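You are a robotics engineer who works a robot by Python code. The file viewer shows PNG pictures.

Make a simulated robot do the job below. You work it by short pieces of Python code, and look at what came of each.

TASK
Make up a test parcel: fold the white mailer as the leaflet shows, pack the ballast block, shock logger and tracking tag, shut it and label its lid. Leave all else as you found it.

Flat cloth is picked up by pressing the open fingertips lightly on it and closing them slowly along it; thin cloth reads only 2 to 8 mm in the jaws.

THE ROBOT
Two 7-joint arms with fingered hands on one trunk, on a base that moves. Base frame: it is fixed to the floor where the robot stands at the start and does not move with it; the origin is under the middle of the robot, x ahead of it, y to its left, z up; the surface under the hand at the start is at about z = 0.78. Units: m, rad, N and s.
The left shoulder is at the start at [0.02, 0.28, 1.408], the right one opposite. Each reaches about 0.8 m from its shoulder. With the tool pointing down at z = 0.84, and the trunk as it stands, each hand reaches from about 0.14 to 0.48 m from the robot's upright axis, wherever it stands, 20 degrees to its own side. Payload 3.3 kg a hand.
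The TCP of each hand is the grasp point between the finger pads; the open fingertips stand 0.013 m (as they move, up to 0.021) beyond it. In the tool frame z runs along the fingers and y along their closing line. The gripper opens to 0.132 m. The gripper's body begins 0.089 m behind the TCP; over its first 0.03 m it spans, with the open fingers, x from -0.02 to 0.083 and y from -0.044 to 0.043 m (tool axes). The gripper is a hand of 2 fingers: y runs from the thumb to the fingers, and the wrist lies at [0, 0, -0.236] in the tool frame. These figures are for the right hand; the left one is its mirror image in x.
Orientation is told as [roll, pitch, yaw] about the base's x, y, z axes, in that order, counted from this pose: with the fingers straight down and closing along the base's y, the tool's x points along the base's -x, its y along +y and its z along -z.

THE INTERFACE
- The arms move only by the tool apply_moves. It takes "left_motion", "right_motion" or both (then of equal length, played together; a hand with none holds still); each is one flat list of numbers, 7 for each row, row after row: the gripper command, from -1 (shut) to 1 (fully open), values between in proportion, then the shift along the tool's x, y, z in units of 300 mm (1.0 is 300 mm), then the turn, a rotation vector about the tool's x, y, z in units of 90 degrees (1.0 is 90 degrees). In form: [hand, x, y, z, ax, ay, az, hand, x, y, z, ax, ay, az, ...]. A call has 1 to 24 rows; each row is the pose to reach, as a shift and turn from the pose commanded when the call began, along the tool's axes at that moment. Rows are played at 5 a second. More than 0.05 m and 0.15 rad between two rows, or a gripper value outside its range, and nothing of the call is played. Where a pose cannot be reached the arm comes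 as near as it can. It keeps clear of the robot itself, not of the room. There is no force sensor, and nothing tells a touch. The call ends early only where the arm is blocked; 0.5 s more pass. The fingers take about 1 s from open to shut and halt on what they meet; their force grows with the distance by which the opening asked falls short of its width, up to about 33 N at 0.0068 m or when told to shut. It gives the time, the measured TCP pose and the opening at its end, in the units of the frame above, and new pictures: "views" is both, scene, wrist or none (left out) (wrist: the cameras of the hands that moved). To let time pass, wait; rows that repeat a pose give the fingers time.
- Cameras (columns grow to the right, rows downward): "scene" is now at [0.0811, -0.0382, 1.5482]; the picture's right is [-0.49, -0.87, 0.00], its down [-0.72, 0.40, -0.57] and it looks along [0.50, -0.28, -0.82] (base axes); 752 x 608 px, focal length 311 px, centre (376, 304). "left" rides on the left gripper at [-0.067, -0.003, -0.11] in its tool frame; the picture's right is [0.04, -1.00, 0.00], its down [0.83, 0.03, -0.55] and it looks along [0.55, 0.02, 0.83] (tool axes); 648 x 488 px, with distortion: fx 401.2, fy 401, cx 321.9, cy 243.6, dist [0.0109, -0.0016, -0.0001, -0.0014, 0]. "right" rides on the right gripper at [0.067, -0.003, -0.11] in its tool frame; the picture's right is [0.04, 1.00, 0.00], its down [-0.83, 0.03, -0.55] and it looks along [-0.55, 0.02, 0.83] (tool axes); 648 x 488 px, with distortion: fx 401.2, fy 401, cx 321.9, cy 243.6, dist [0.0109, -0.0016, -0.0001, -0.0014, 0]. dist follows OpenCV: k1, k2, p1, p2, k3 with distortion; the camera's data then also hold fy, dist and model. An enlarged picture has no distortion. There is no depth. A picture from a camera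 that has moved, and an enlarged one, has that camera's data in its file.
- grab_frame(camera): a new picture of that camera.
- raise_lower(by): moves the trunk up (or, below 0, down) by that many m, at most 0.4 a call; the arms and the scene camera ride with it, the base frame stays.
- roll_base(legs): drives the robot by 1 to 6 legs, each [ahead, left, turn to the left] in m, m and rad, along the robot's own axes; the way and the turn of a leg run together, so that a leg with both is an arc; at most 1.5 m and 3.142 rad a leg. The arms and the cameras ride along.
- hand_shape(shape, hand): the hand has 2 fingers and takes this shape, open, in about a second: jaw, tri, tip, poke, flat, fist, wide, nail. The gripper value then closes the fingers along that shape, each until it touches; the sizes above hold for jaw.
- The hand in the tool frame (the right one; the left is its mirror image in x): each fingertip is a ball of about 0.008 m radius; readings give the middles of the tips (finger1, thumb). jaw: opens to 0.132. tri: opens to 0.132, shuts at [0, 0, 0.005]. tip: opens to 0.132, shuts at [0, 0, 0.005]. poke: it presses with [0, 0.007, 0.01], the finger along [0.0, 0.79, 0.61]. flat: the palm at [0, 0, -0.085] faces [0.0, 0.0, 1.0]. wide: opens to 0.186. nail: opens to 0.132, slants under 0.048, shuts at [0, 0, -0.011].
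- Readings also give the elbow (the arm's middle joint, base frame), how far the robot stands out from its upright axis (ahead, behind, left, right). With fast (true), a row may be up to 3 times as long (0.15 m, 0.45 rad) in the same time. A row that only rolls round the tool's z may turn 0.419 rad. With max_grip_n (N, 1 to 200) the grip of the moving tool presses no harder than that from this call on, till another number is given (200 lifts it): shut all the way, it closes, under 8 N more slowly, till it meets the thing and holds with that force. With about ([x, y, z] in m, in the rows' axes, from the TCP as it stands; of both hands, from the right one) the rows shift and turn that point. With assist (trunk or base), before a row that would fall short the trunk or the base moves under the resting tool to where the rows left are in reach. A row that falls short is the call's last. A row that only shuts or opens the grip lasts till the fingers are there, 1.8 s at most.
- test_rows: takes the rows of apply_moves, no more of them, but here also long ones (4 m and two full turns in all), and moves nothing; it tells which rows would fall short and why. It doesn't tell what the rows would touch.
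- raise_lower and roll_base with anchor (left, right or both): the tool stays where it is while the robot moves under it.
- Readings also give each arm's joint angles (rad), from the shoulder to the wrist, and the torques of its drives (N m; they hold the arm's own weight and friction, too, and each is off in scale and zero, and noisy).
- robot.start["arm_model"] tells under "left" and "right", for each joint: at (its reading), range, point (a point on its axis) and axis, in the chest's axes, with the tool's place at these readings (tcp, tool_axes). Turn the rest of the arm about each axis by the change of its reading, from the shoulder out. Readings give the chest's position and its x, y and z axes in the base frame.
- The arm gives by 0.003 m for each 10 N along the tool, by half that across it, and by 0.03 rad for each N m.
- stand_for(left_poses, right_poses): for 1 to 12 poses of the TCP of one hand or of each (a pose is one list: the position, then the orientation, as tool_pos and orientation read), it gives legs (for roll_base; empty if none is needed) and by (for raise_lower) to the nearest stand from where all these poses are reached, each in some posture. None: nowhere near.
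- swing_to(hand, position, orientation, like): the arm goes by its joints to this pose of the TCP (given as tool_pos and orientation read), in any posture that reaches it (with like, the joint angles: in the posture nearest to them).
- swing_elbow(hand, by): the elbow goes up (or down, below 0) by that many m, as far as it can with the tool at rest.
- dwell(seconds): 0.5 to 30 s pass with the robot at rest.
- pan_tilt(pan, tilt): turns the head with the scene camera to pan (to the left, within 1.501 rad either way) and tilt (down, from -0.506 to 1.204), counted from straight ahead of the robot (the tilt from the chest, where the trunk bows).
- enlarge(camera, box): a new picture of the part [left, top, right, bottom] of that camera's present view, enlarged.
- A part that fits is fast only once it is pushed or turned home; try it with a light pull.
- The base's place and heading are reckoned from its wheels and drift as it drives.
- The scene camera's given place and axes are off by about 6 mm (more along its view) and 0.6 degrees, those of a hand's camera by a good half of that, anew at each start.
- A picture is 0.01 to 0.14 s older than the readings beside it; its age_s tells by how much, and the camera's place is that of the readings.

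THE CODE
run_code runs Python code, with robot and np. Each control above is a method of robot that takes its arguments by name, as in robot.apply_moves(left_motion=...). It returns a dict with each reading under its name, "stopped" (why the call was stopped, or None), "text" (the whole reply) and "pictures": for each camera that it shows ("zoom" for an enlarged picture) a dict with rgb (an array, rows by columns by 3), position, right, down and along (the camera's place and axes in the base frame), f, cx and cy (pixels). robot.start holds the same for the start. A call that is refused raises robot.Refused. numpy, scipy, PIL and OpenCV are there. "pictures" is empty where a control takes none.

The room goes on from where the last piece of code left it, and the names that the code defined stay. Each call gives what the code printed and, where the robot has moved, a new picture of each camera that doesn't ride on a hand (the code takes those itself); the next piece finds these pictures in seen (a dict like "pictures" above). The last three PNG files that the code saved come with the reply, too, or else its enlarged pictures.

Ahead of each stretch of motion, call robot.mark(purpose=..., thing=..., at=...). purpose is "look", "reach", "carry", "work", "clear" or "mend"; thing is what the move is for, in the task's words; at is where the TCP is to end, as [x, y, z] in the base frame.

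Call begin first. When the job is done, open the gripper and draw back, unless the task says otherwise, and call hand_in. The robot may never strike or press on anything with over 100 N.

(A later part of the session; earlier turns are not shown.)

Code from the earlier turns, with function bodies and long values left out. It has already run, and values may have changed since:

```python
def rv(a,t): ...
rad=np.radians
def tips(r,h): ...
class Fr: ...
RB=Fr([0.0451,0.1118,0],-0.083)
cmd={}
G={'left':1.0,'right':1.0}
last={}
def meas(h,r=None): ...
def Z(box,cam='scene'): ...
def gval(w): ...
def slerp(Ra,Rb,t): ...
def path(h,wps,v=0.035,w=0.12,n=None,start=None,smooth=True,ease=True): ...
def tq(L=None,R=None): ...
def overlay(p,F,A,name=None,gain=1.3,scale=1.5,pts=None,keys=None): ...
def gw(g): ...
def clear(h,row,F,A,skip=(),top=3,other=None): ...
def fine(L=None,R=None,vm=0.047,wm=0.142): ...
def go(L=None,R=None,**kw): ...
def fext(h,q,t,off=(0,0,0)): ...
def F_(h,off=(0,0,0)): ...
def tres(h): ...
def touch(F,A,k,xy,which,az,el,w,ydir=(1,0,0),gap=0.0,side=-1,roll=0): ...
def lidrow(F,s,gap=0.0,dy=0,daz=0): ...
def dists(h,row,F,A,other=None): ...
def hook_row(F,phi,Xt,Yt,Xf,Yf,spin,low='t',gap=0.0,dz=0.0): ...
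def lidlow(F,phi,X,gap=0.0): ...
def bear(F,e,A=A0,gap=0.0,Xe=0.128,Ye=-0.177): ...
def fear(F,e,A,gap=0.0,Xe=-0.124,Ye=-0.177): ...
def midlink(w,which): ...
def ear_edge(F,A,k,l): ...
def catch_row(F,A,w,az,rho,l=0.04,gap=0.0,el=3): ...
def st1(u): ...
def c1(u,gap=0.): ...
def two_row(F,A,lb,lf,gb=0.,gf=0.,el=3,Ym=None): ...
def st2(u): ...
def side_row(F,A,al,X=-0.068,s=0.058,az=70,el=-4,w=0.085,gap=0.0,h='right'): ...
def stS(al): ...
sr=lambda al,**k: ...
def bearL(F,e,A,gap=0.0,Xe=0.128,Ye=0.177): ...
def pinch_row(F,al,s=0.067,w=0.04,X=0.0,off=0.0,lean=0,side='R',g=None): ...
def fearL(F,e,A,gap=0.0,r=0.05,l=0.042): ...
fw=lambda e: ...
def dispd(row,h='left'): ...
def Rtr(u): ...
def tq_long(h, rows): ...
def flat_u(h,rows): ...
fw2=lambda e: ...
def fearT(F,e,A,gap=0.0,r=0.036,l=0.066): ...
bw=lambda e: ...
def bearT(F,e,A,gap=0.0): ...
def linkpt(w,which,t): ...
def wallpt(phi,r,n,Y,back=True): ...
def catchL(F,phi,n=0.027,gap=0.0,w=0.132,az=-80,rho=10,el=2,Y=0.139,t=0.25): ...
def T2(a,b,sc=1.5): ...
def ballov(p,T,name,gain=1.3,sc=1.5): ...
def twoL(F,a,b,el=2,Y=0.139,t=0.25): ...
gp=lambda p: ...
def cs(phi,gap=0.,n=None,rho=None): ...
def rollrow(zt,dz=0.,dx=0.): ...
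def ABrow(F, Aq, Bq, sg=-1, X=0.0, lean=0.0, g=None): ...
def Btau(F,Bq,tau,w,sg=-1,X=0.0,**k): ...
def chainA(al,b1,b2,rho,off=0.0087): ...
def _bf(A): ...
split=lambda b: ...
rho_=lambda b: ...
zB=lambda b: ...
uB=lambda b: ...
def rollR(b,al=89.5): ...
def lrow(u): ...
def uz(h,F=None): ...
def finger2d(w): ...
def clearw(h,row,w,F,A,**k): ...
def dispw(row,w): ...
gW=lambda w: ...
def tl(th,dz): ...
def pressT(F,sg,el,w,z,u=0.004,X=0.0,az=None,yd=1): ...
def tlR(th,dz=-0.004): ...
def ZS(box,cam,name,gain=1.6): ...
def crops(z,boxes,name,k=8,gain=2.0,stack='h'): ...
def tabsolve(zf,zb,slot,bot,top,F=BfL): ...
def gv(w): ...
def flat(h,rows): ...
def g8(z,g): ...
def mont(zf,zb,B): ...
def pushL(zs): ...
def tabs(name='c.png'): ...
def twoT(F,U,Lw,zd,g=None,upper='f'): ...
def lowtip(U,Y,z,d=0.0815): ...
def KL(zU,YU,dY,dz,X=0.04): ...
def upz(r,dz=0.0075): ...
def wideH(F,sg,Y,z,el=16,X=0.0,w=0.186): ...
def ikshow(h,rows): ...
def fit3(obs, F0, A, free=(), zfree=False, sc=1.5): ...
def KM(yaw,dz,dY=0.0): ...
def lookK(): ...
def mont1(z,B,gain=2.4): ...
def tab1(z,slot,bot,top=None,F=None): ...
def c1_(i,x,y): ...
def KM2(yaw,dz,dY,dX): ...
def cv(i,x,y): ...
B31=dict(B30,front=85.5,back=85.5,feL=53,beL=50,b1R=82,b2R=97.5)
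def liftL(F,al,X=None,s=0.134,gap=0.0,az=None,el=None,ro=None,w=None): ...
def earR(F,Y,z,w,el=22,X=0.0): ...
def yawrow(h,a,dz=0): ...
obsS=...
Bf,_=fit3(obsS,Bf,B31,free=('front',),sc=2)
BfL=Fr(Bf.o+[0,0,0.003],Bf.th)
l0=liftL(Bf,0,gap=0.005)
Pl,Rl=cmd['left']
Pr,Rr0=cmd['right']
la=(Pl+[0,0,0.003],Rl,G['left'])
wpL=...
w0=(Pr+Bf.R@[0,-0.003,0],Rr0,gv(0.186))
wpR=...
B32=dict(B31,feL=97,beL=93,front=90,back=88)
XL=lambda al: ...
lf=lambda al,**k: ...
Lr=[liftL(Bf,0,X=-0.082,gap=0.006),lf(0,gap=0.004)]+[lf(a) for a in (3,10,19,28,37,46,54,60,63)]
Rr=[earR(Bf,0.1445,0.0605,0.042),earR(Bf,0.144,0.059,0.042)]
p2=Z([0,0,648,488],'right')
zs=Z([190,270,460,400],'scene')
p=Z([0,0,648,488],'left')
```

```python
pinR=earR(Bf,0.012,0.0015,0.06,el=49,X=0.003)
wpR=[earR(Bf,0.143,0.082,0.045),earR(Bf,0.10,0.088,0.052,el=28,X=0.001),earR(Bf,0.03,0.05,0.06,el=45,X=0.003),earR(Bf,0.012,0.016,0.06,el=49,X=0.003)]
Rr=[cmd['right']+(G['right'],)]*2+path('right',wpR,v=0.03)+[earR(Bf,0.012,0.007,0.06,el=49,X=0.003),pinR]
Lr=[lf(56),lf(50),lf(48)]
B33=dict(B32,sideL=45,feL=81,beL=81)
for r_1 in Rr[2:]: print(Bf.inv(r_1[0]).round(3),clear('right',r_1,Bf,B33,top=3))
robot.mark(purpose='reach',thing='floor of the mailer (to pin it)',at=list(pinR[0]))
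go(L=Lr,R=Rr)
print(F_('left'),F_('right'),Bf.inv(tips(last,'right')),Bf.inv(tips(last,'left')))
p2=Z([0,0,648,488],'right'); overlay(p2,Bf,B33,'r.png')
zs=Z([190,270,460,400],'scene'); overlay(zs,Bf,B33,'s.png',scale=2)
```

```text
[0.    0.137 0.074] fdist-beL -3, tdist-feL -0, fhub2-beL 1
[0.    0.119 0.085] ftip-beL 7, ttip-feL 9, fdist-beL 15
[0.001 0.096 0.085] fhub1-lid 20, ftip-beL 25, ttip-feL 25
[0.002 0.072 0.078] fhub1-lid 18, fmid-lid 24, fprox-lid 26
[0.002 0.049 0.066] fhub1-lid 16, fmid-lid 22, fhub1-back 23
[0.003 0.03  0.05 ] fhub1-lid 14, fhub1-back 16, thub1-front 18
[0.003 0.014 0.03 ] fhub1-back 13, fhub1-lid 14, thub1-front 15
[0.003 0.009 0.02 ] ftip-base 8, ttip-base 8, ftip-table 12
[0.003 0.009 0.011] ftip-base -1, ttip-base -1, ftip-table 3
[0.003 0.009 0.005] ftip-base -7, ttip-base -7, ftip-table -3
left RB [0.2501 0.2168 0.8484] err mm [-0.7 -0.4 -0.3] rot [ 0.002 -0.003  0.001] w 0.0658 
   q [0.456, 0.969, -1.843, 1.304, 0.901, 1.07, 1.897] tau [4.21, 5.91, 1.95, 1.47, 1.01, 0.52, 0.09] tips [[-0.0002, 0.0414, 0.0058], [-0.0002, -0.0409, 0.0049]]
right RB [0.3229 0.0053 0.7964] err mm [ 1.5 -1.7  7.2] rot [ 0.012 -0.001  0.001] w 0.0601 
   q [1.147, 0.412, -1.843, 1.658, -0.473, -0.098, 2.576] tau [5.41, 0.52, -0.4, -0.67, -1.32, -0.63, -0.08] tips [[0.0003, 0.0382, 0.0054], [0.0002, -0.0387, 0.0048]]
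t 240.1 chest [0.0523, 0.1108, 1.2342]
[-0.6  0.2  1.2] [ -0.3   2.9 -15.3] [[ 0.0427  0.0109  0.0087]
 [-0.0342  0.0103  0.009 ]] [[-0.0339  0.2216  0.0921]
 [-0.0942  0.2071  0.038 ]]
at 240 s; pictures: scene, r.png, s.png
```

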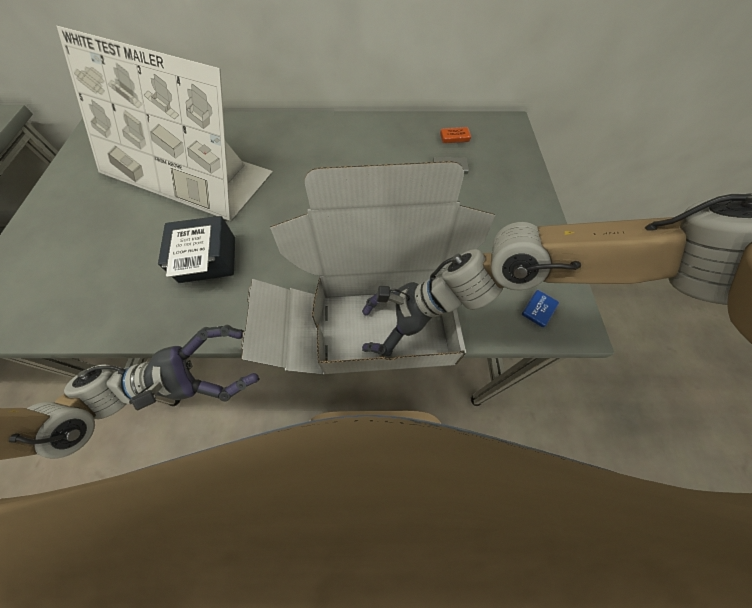

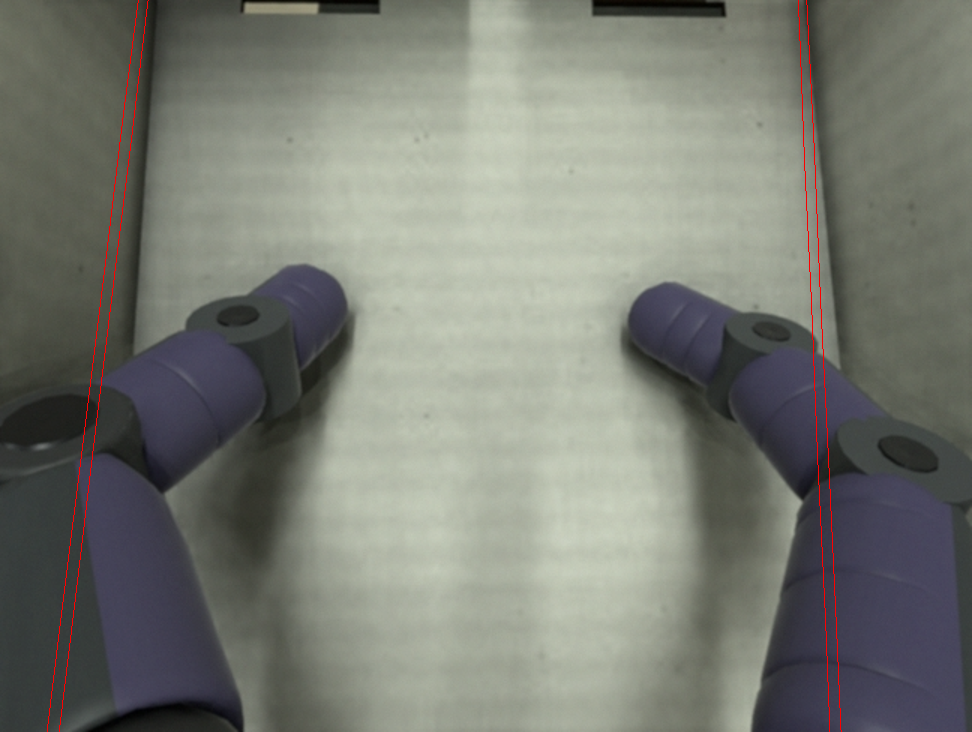

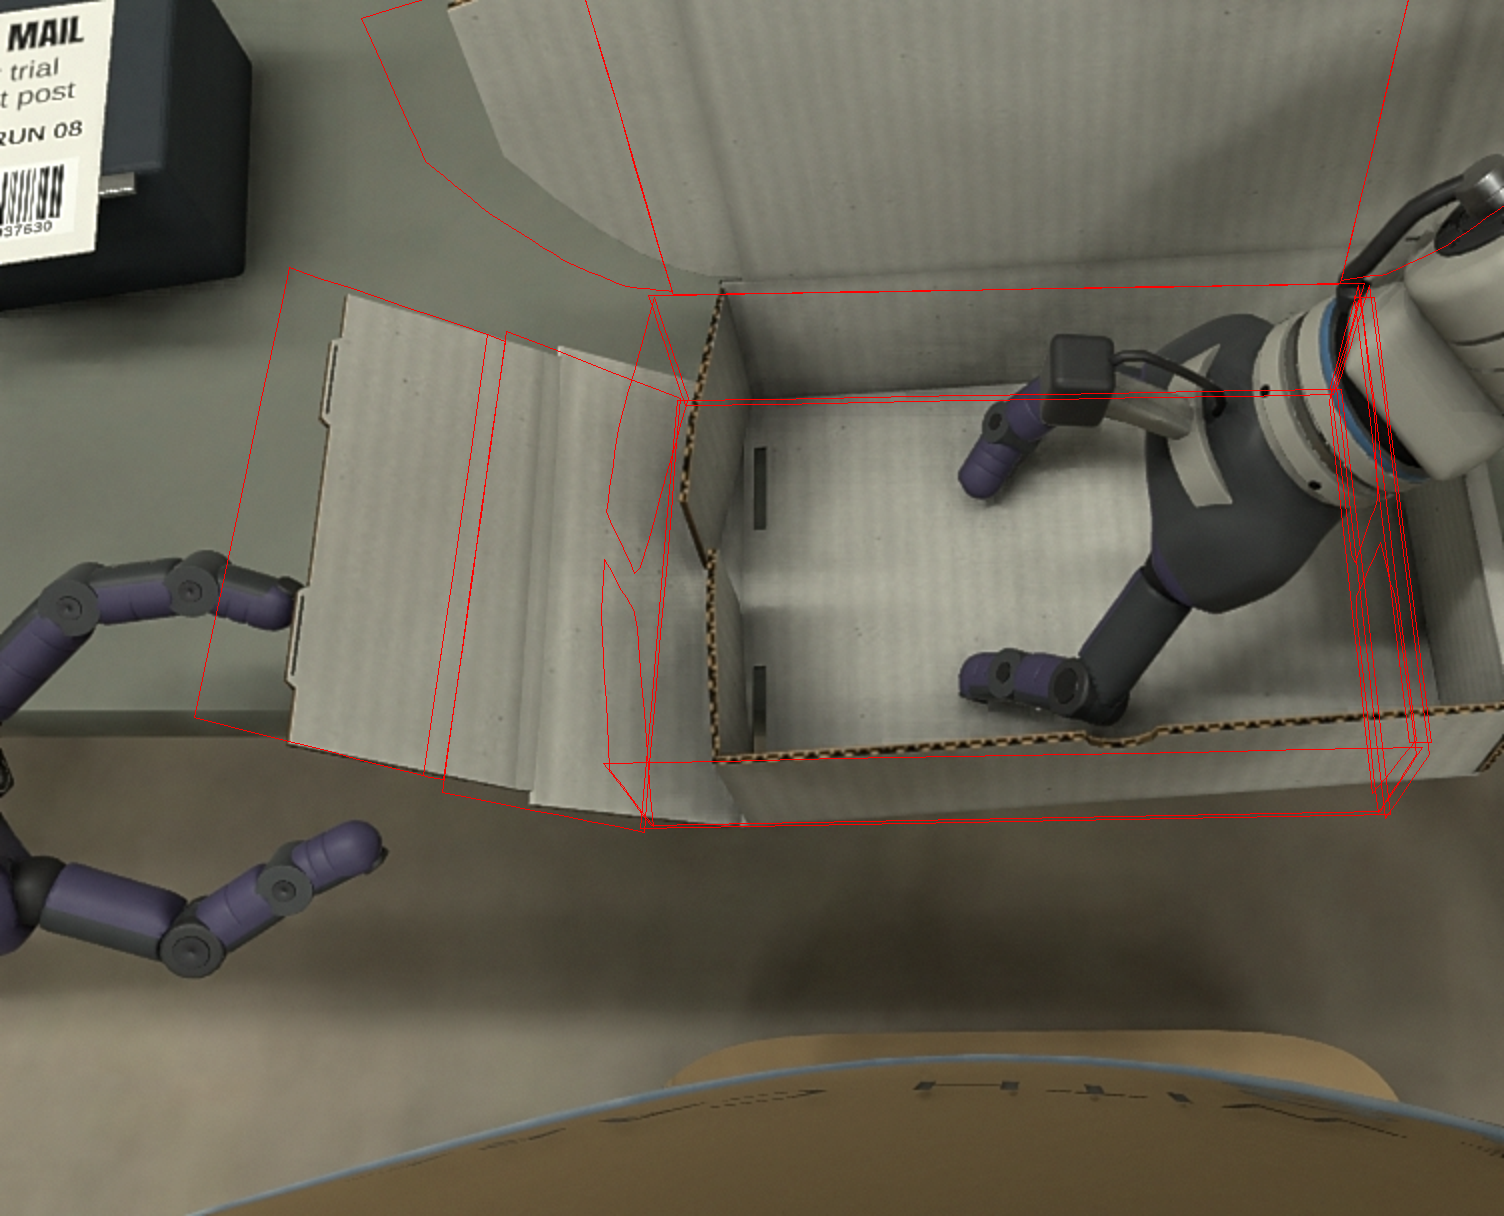

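```python
obsS=[(zs,'inL',(-0.0755,0.277,0),(291,743)),(zs,'inL',(0.0755,0.277,0),(350,296)),(zs,'sideL',(-0.083,0.2,0),(530,803)),(zs,'sideL',(0.083,0.2,0),(560,347)),(zs,'front',(-0.154,0.1235,-0.0015),(716,761)),(zs,'back',(0.155,0.1235,-0.0015),(722,283)),(zs,'base',(-0.0261,0.1195,0),(760,666)),(zs,'base',(0.0261,0.1195,0),(759,529)),(zs,'base',(0.0599,0.1195,0),(760,448)),(zs,'front',(-0.082,-0.1235,-0.003),(1480,772)),(zs,'beL',(0.137,0.2,-0.0015),(684,503)),(zs,'feL',(-0.137,0.2,-0.0015),(710,551))]
B33.update(b1L=0,b2L=0)
Bn,B33=fit3(obsS,Bf,B33,free=('front','back','sideL','b2L','beL','feL'),sc=2)
Bf=Bn; BfL=Fr(Bf.o+[0,0,0.003],Bf.th); print(RB.inv(Bf.o),np.degrees(Bf.th-RB.th))
print(Bf.inv(tips(last,'right')),Bf.inv(tips(last,'left')))
print(clear('left',cmd['left']+(G['left'],),Bf,B33),clear('right',meas('right')+(G['right'],),Bf,B33,skip=('ftip','ttip','fdist','tdist'),top=5))
p=Z([0,0,648,488],'left'); overlay(p,BfL,B33,'l.png')
```

```text
shift mm [  8.4 -29.    0. ] yaw 3.12 {'front': np.float64(89.9), 'back': np.float64(86.1), 'sideL': np.float64(35.4), 'b2L': np.float64(9.2), 'beL': np.float64(79.9), 'feL': np.float64(86.0)} res [ 2. -0. -1.  1.  2.  1. -0.  1. -0. -0. -2.  1.  2. -2.  2. -0.  1. -1. -6.  2.  0. -1.  0.  1.  0.]
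[ 0.3273 -0.0307  0.7839] 3.9263154263479847
[[ 0.0364  0.038   0.0087]
 [-0.0404  0.0416  0.009 ]] [[-0.0287  0.2525  0.0921]
 [-0.0896  0.2413  0.038 ]]
ftip-inL 3, fdist-inL 12, fhub2-inL 21 thub1-front 9, thub2-base 13, fhub2-base 13, tmid-front 15, tprox-front 16
at 240 s; pictures: l.png
```

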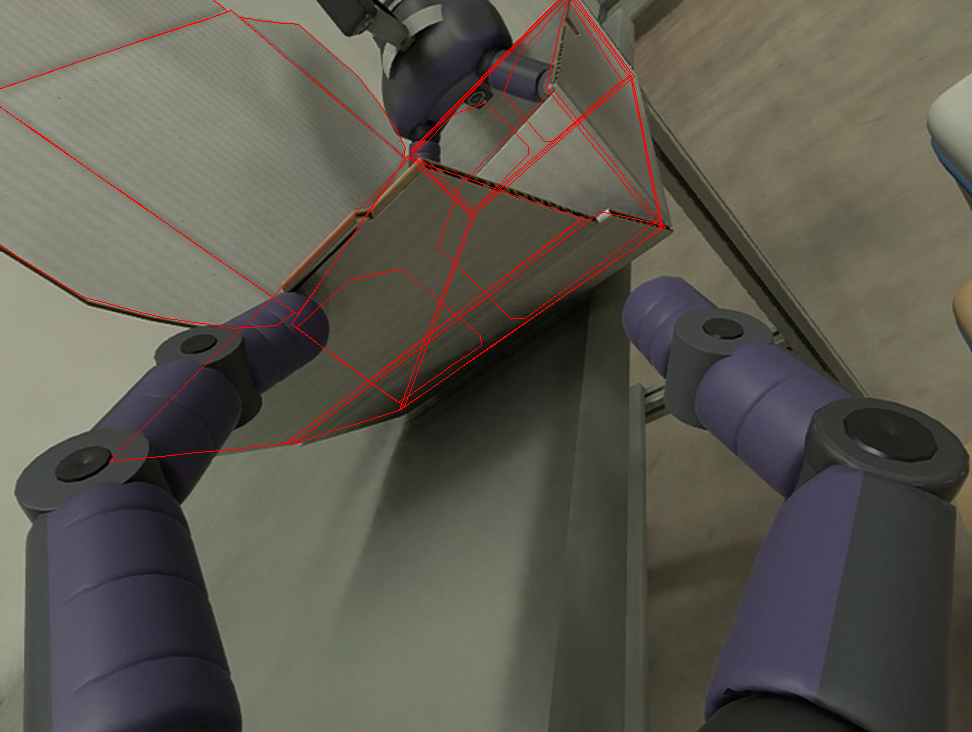

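```python
def spl(b): 
    b1=float(np.interp(b,[0,90,135,165,180],[0,20,38,58,64])); return b1,b-b1
def rollL(b,al=89.5,rho=None,uT=None,zT=None):
    rho=float(np.interp(b,[0,22,50,90,135,175],[0.054,0.053,0.050,0.048,0.044,0.040])) if rho is None else rho
    return ABrow(Bf,chainA(al,*spl(b),rho),(float(np.interp(b,[0,10,90,120],[-0.0135,-0.014,-0.014,-0.0095])) if uT is None else uT,zB(b) if zT is None else zT),sg=1,X=0.0)
lf=lambda al,**k: liftL(Bf,al,X=float(np.interp(al,[38,60,90],[-0.03,-0.018,0.0])),ro=float(np.interp(al,[38,90],[45,90])),az=float(np.interp(al,[38,90],[-80,-90])),**k)
rpin=(meas('right')[0],meas('right')[1],gval(0.06))
seq=[(a,0,lf(a,s=s)) for a,s in ((37,0.146),(41,0.136),(49,0.134),(58,0.134),(67,0.134),(76,0.134),(84,0.134))]+[(90,b,rollL(b)) for b in (2,14,26,38,50,62,74,86,98,110,122,134,146,158,170)]
for a,b,r in seq: print(a,b,'w %.3f el %.0f'%(gw(r[2]),np.degrees(np.arcsin(-r[1][2,2]))),clear('left',r,Bf,dict(B33,sideL=a,b1L=spl(b)[0],b2L=spl(b)[1],feL=89,beL=89),skip=('ftip',),top=4,other=rpin),'|',dispd(r))
print(tq(fine([s[2] for s in seq],None)[0],None))
```

```text
37 0 w 0.067 el -3 fdist-inL 5, fhub2-inL 12, fmid-inL 24, box-table 30 | fhub1-disp 143
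41 0 w 0.066 el -3 fdist-inL 5, fhub2-inL 8, fmid-inL 18, box-table 27 | fhub1-disp 144
49 0 w 0.066 el -2 fdist-inL 5, fhub2-inL 9, fmid-inL 19, wrist-table 28 | fhub1-disp 146
58 0 w 0.065 el -2 fdist-inL 6, fhub2-inL 11, fmid-inL 21, wrist-table 27 | box-disp 139
67 0 w 0.064 el -1 fdist-inL 7, fhub2-inL 13, thub1-table 20, fmid-inL 24 | box-disp 123
76 0 w 0.063 el -1 fdist-inL 8, fhub2-inL 15, ttip-sideL 16, ttip-spL 21 | wrist-disp 107
84 0 w 0.063 el -0 ttip-sideL 7, fdist-inL 9, ttip-spL 14, ttip-feL 15 | wrist-disp 91
90 2 w 0.060 el 4 ttip-sideL 4, ttip-feL 7, ttip-beL 8, fdist-inL 10 | wrist-disp 83
90 14 w 0.062 el 13 ttip-sideL 4, ttip-feL 7, ttip-beL 9, fdist-inL 10 | wrist-disp 97
90 26 w 0.063 el 21 ttip-sideL 4, ttip-feL 7, ttip-beL 8, fdist-inL 10 | wrist-disp 115
90 38 w 0.062 el 29 ttip-sideL 4, ttip-feL 7, ttip-beL 8, fdist-inL 10 | flange-disp 130
90 50 w 0.061 el 37 ttip-sideL 4, ttip-feL 7, ttip-beL 8, fdist-inL 10 | flange-disp 147
90 62 w 0.061 el 44 ttip-sideL 4, ttip-feL 7, ttip-beL 8, fdist-inL 10 | palm-disp 160
90 74 w 0.059 el 51 ttip-sideL 4, ttip-feL 6, ttip-beL 8, fdist-inL 10 | palm-disp 170
90 86 w 0.057 el 58 ttip-sideL 4, ttip-feL 6, ttip-beL 8, fdist-inL 10 | thub1-disp 176
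90 98 w 0.053 el 64 ttip-sideL 2, ttip-feL 5, ttip-beL 7, fdist-inL 9 | thub1-disp 179
90 110 w 0.047 el 69 ttip-sideL 1, ttip-feL 3, ttip-beL 5, tdist-sideL 8 | thub1-disp 182
90 122 w 0.041 el 73 ttip-sideL -1, ttip-feL 2, ttip-beL 4, tdist-sideL 6 | thub1-disp 184
90 134 w 0.035 el 78 ttip-sideL -1, ttip-feL 2, ttip-beL 4, tdist-sideL 6 | thub1-disp 185
90 146 w 0.029 el 82 ttip-sideL -1, ttip-feL 2, ttip-beL 4, tdist-sideL 6 | thub1-disp 187
90 158 w 0.021 el 85 ttip-sideL -1, ttip-feL 2, ttip-beL 3, tdist-sideL 5 | thub1-disp 187
90 170 w 0.014 el 86 ttip-sideL -1, ttip-feL 2, ttip-beL 3, fdist-inL 5 | thub1-disp 187
every row is in reach
at 240 s; pictures: scene
```

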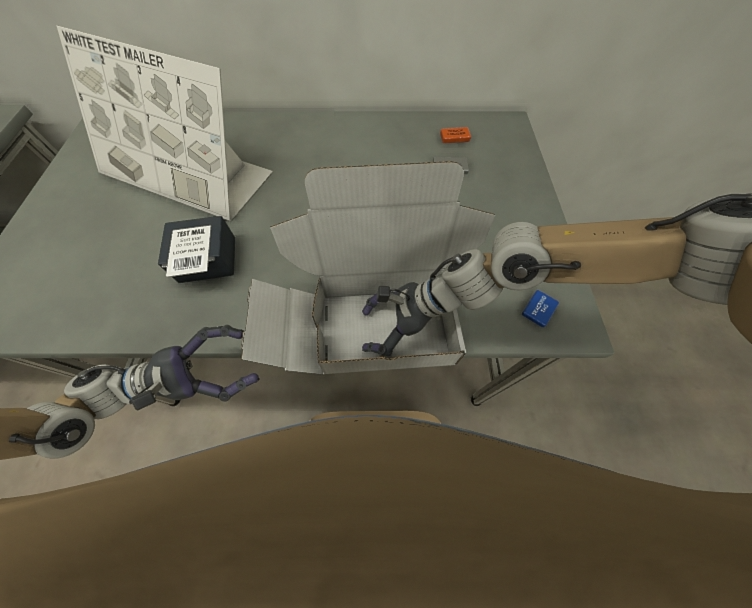

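```python
Lr=[s[2] for s in seq if s[1]<=86]
robot.mark(purpose='work',thing='left side wall and inner wall of the mailer',at=list(Lr[-1][0]))
go(L=Lr,max_grip_n=10)
print(F_('left'),F_('right'),uz('left'),Bf.inv(tips(last,'right')))
B34=dict(B33,sideL=90,feL=90,beL=90,b1L=20,b2L=66)
zs=Z([260,250,480,390],'scene'); overlay(zs,Bf,B34,'s.png',scale=2)
p=Z([0,0,648,488],'left'); overlay(p,BfL,B34,'l.png')
```

```text
left RB [0.3194 0.0807 0.8583] err mm [-0.2 -0.1 -1.5] rot [-0.004 -0.005  0.001] w 0.0596 
   q [1.578, 0.569, -2.112, 2.044, -0.518, -0.171, 1.361] tau [11.12, -1.42, 4.23, 1.09, 0.64, 0.2, 0.01] tips [[0.0, 0.0388, 0.0051], [0.0, -0.037, 0.0055]]
t 243.9 chest [0.0527, 0.1098, 1.2348]
[-0.6 -0.1  0. ] [  0.5   3.7 -16.7] [[ 0.0505  0.0905]
 [-0.0137  0.0502]] [[ 0.037   0.0377  0.0088]
 [-0.0399  0.0409  0.0088]]
at 244 s; pictures: scene, s.png, l.png
```

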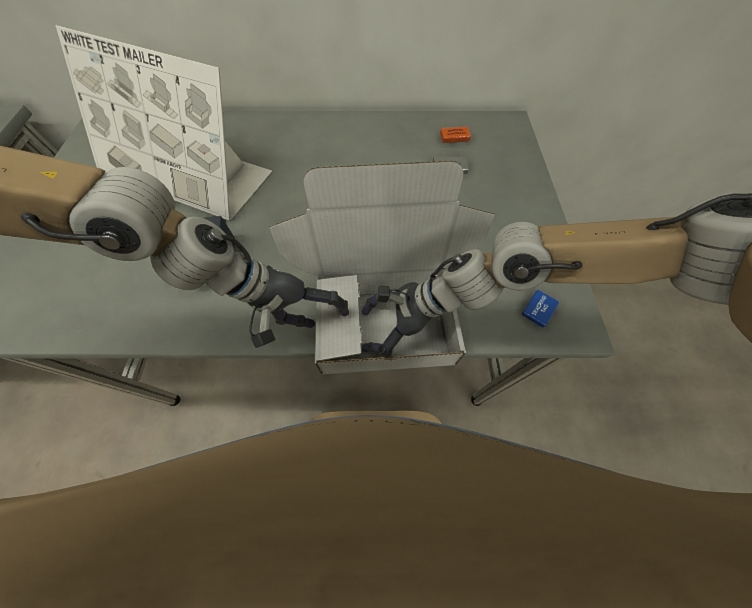

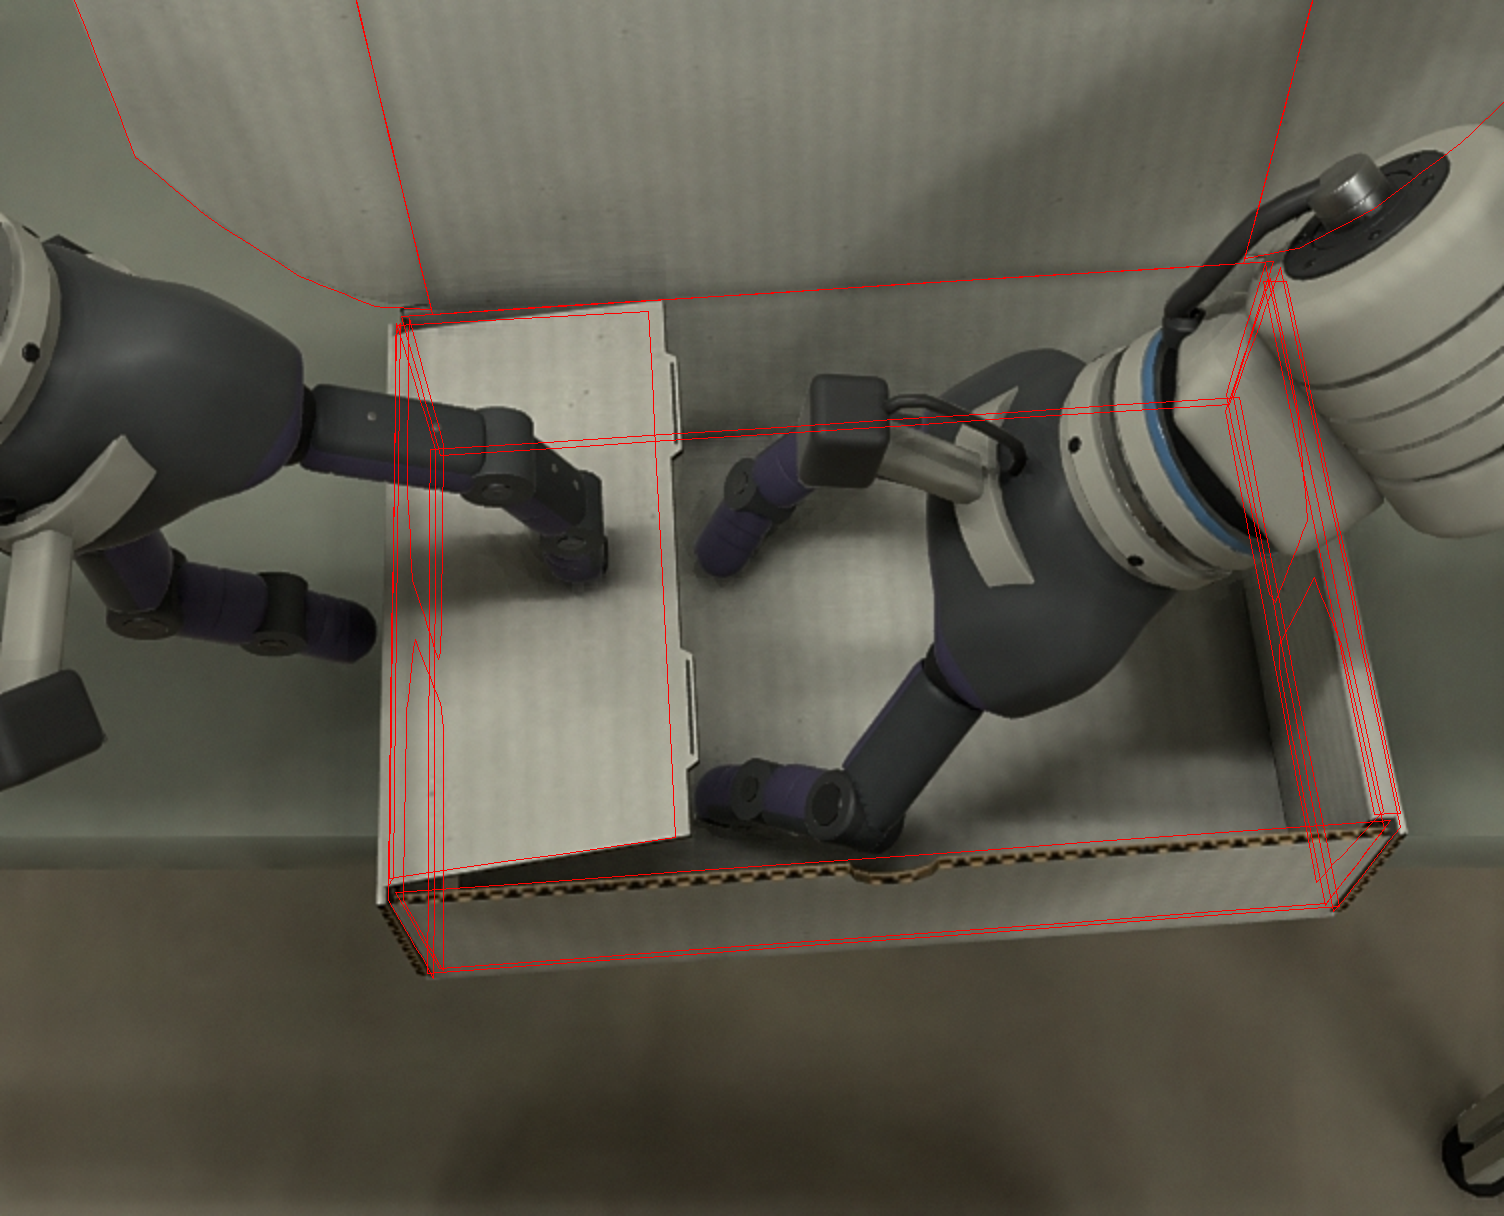

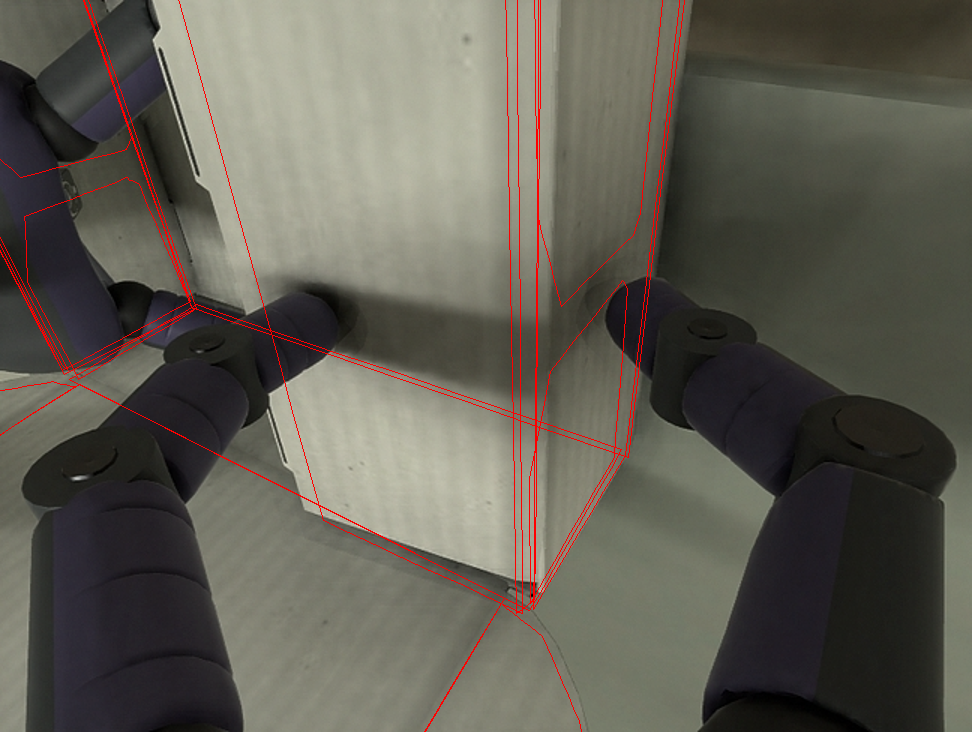

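```python
def spl(b): 
    b1=float(np.interp(b,[80,100,150,165,180],[70,82,92,85,72])); return b1,b-b1
seq=[(b,rollL(b,rho=float(np.interp(b,[88,135,175],[0.0435,0.042,0.039])))) for b in (88,99,110,121,132,143,153,162,170)]
pinchL=ABrow(Bf,(0.0158,0.034),(-0.009,0.034),sg=1,g=-1.0)
for b,r in seq: print(b,Bf.inv(r[0]).round(4),'w %.3f'%gw(r[2]),clear('left',r,Bf,dict(B34,b1L=spl(b)[0],b2L=spl(b)[1]),skip=('ftip','ttip'),top=3,other=rpin))
Lr=[r for b,r in seq]+[pinchL]
robot.mark(purpose='work',thing='left inner wall of the mailer',at=list(Lr[-1][0]))
go(L=Lr,max_grip_n=14)
print(F_('left'),F_('right'),uz('left'),Bf.inv(tips(last,'right')))
B35=dict(B34,b1L=80,b2L=100)
zs=Z([260,250,480,390],'scene'); overlay(zs,Bf,B35,'s.png',scale=2)
z1=ZS([140,0,500,90],'right','z0.png',1.5)
p=Z([0,0,648,488],'left'); overlay(p,BfL,B35,'l.png')
```

```text
88 [0.     0.1113 0.0727] w 0.054 fdist-inL 10, tdist-sideL 12, tdist-spL 15
99 [0.     0.1097 0.0673] w 0.051 fdist-inL 9, tdist-sideL 10, tdist-feL 14
110 [-0.      0.1088  0.0619] w 0.046 tdist-sideL 8, fdist-inL 9, tdist-feL 12
121 [-0.      0.1088  0.0567] w 0.041 tdist-sideL 6, fdist-inL 9, tdist-feL 10
132 [0.     0.1103 0.0517] w 0.037 tdist-sideL 5, fdist-inL 8, tdist-feL 9
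143 [0.     0.1125 0.0474] w 0.031 tdist-sideL 5, fdist-inL 8, tdist-feL 9
153 [0.     0.1151 0.0442] w 0.025 tdist-sideL 5, fdist-inL 7, tdist-feL 9
162 [0.     0.1178 0.042 ] w 0.020 tdist-sideL 5, fdist-inL 6, tdist-feL 9
170 [0.     0.1205 0.0405] w 0.014 fdist-inL 5, tdist-sideL 5, tdist-feL 9
left RB [0.3188 0.0901 0.8226] err mm [-0.  -2.  -0.3] rot [ 0.    -0.007  0.002] w 0.0247 
   q [1.679, 0.003, -2.159, 1.77, -0.977, -0.03, 1.799] tau [12.0, -0.15, 2.26, -0.07, -0.91, -0.01, 0.04] tips [[-0.0001, 0.0171, 0.0035], [-0.0002, -0.014, 0.0014]]
t 246.4 chest [0.0524, 0.1075, 1.2318]
[0.4 3.2 0.1] [  0.7   2.5 -16.1] [[ 0.0225  0.0352]
 [-0.0086  0.0373]] [[ 0.0355  0.0369  0.0101]
 [-0.04    0.0411  0.0086]]
at 246 s; pictures: scene, s.png, z0.png, l.png
```

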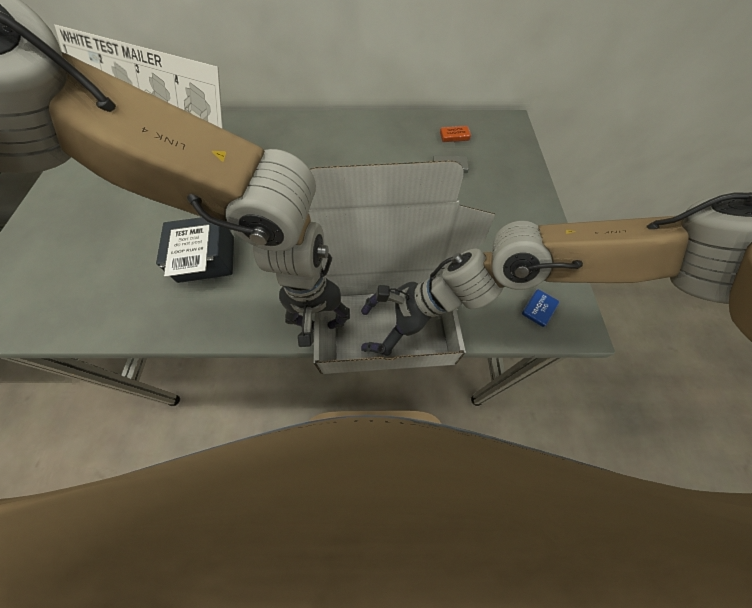

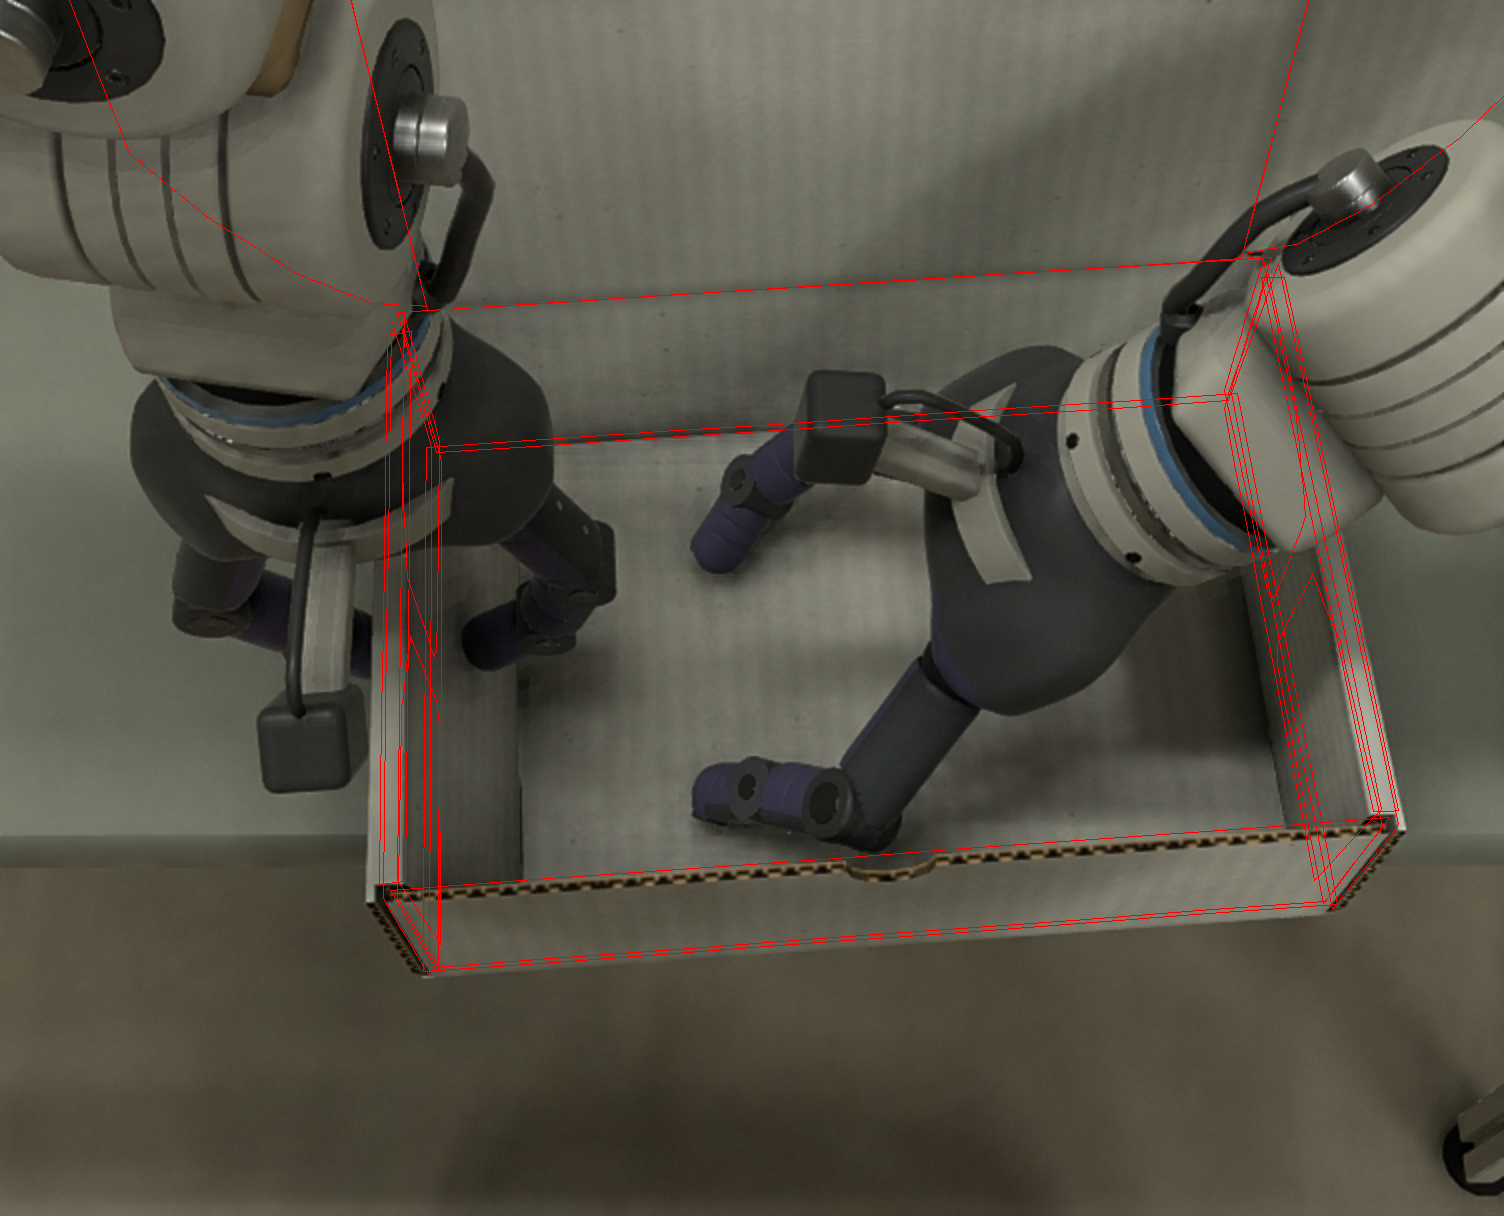

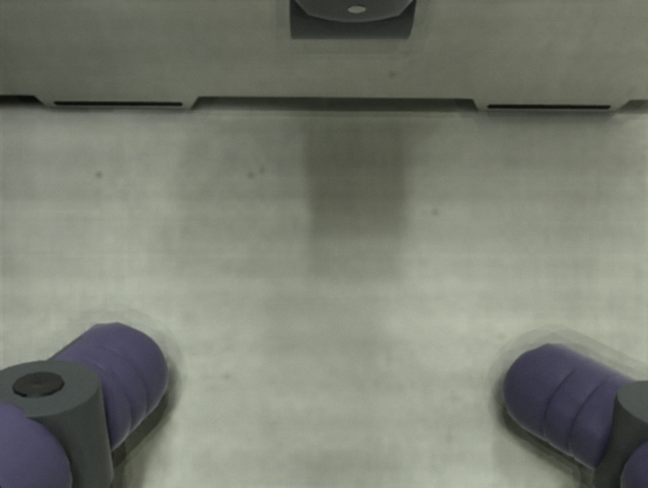

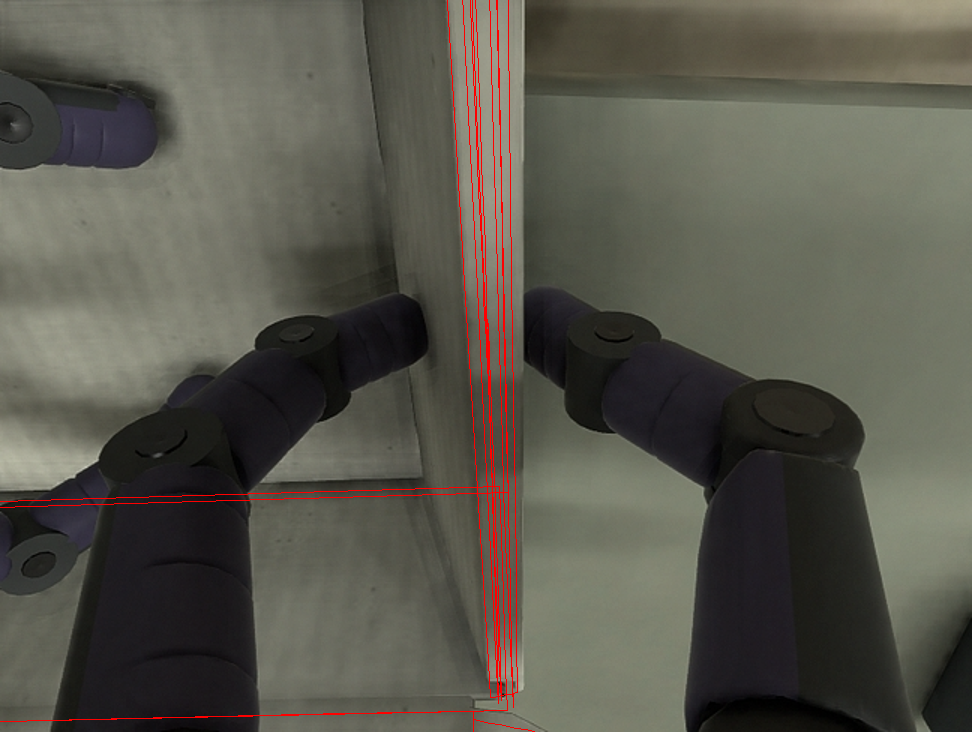

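```python
go(L=[pinchL,pinchL],max_grip_n=200)
print(F_('left'),F_('right'),uz('left'),Bf.inv(tips(last,'right')))
z1=ZS([140,0,500,90],'right','z0.png',1.5)
ZS([270,400,390,488],'left','z2.png',1.5); ZS([300,310,400,385],'scene','z1.png',1.3);
```

```text
left RB [0.3188 0.0902 0.823 ] err mm [-0.  -1.9  0.1] rot [ 0.    -0.007  0.002] w 0.0218 
   q [1.679, 0.003, -2.159, 1.772, -0.977, -0.03, 1.799] tau [11.64, 0.55, 2.0, -0.01, -0.77, -0.06, 0.02] tips [[0.0002, 0.0162, 0.003], [0.0006, -0.0142, 0.0033]]
t 247.3 chest [0.0525, 0.1077, 1.2318]
[ 0.7  2.9 -1.6] [  1.    2.3 -15.9] [[ 0.0215  0.0361]
 [-0.0089  0.0358]] [[ 0.0355  0.0371  0.0097]
 [-0.04    0.0411  0.0087]]
at 247 s; pictures: scene, z0.png, z2.png, z1.png
```

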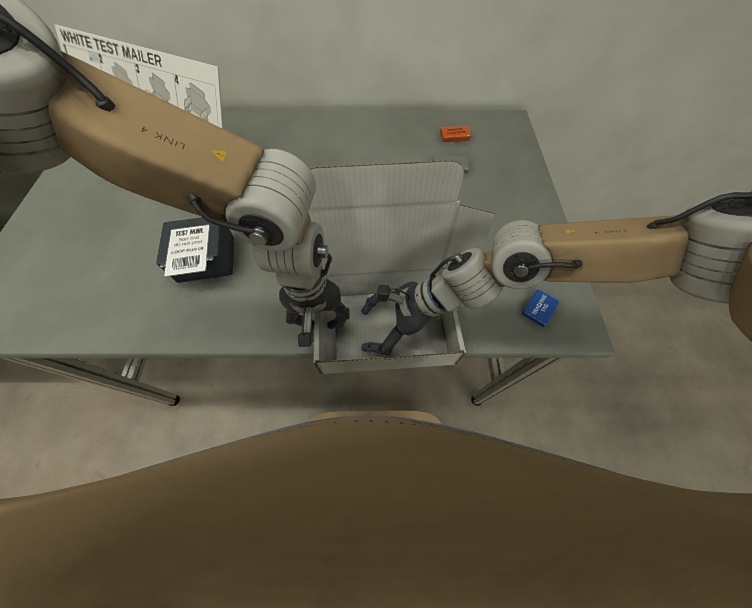

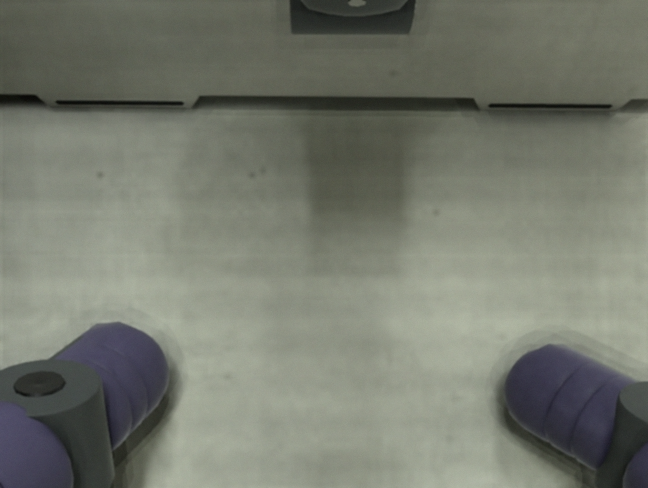

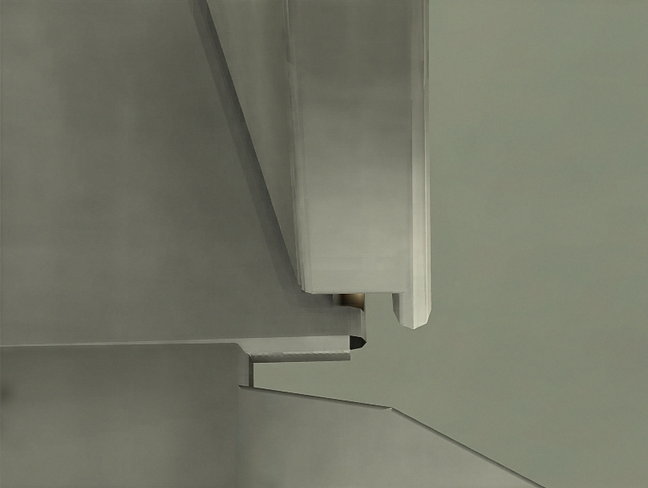

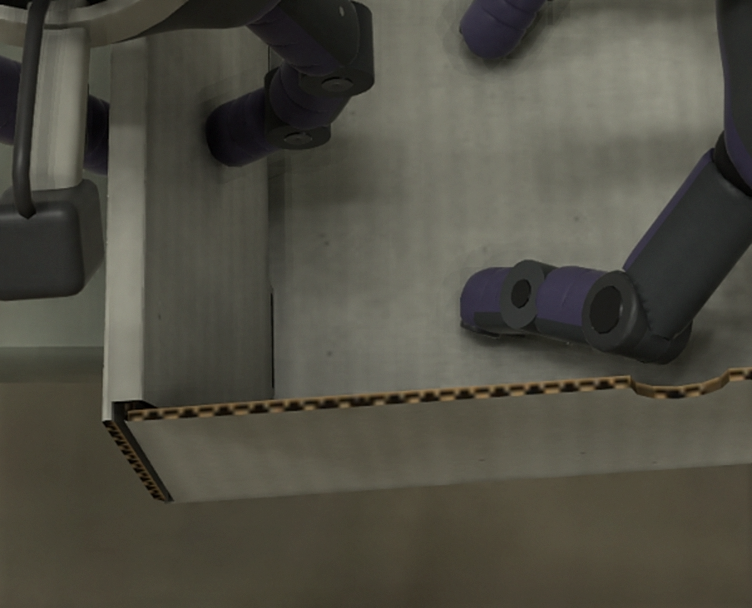

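```python
def tiltL(th,dz=0.0,du=0.0):
    c=Bf.p([0,0.1265-0.0034-du,0.034+dz]); R=rv(Bf.R[:,0],-rad(th))@pinchL[1]; return (c-R@[0,0,0.005],R,-1.0)
Lr=[tiltL(6,0.001),tiltL(12,0.002),tiltL(18,0.003)]
print((Bf.R.T@Lr[-1][1]).round(2),clear('left',(Lr[-1][0],Lr[-1][1],gval(0.008)),Bf,B35,skip=('ftip','ttip'),top=3))
go(L=Lr)
print(F_('left'),F_('right'),uz('left'),Bf.inv(tips(last,'right')))
z1=ZS([140,0,500,90],'right','z0.png',1.5)
ZS([270,400,390,488],'left','z2.png',1.5); ZS([300,310,400,385],'scene','z1.png',1.3);
```

```text
[[ 1.    0.    0.  ]
 [-0.   -0.95 -0.31]
 [ 0.    0.31 -0.95]] fdist-inL 1, fhub2-inL 3, fdist-feL 6
left RB [0.3186 0.0942 0.823 ] err mm [-0.2  0.6 -2.7] rot [ 0.013 -0.004  0.003] w 0.0161 
   q [1.616, 0.34, -2.157, 1.95, -0.71, -0.19, 1.562] tau [13.06, -1.13, 6.57, 1.57, 1.68, 0.17, -0.01] tips [[-0.0006, 0.0099, 0.0033], [-0.0005, -0.0103, 0.0014]]
t 248.4 chest [0.0532, 0.1089, 1.2313]
[-0.9 -2.1  6.9] [  1.4   4.5 -17. ] [[ 0.0117  0.0389]
 [-0.0082  0.0347]] [[ 0.0357  0.0372  0.0096]
 [-0.0408  0.0411  0.0095]]
at 248 s; pictures: scene, z0.png, z2.png, z1.png
```

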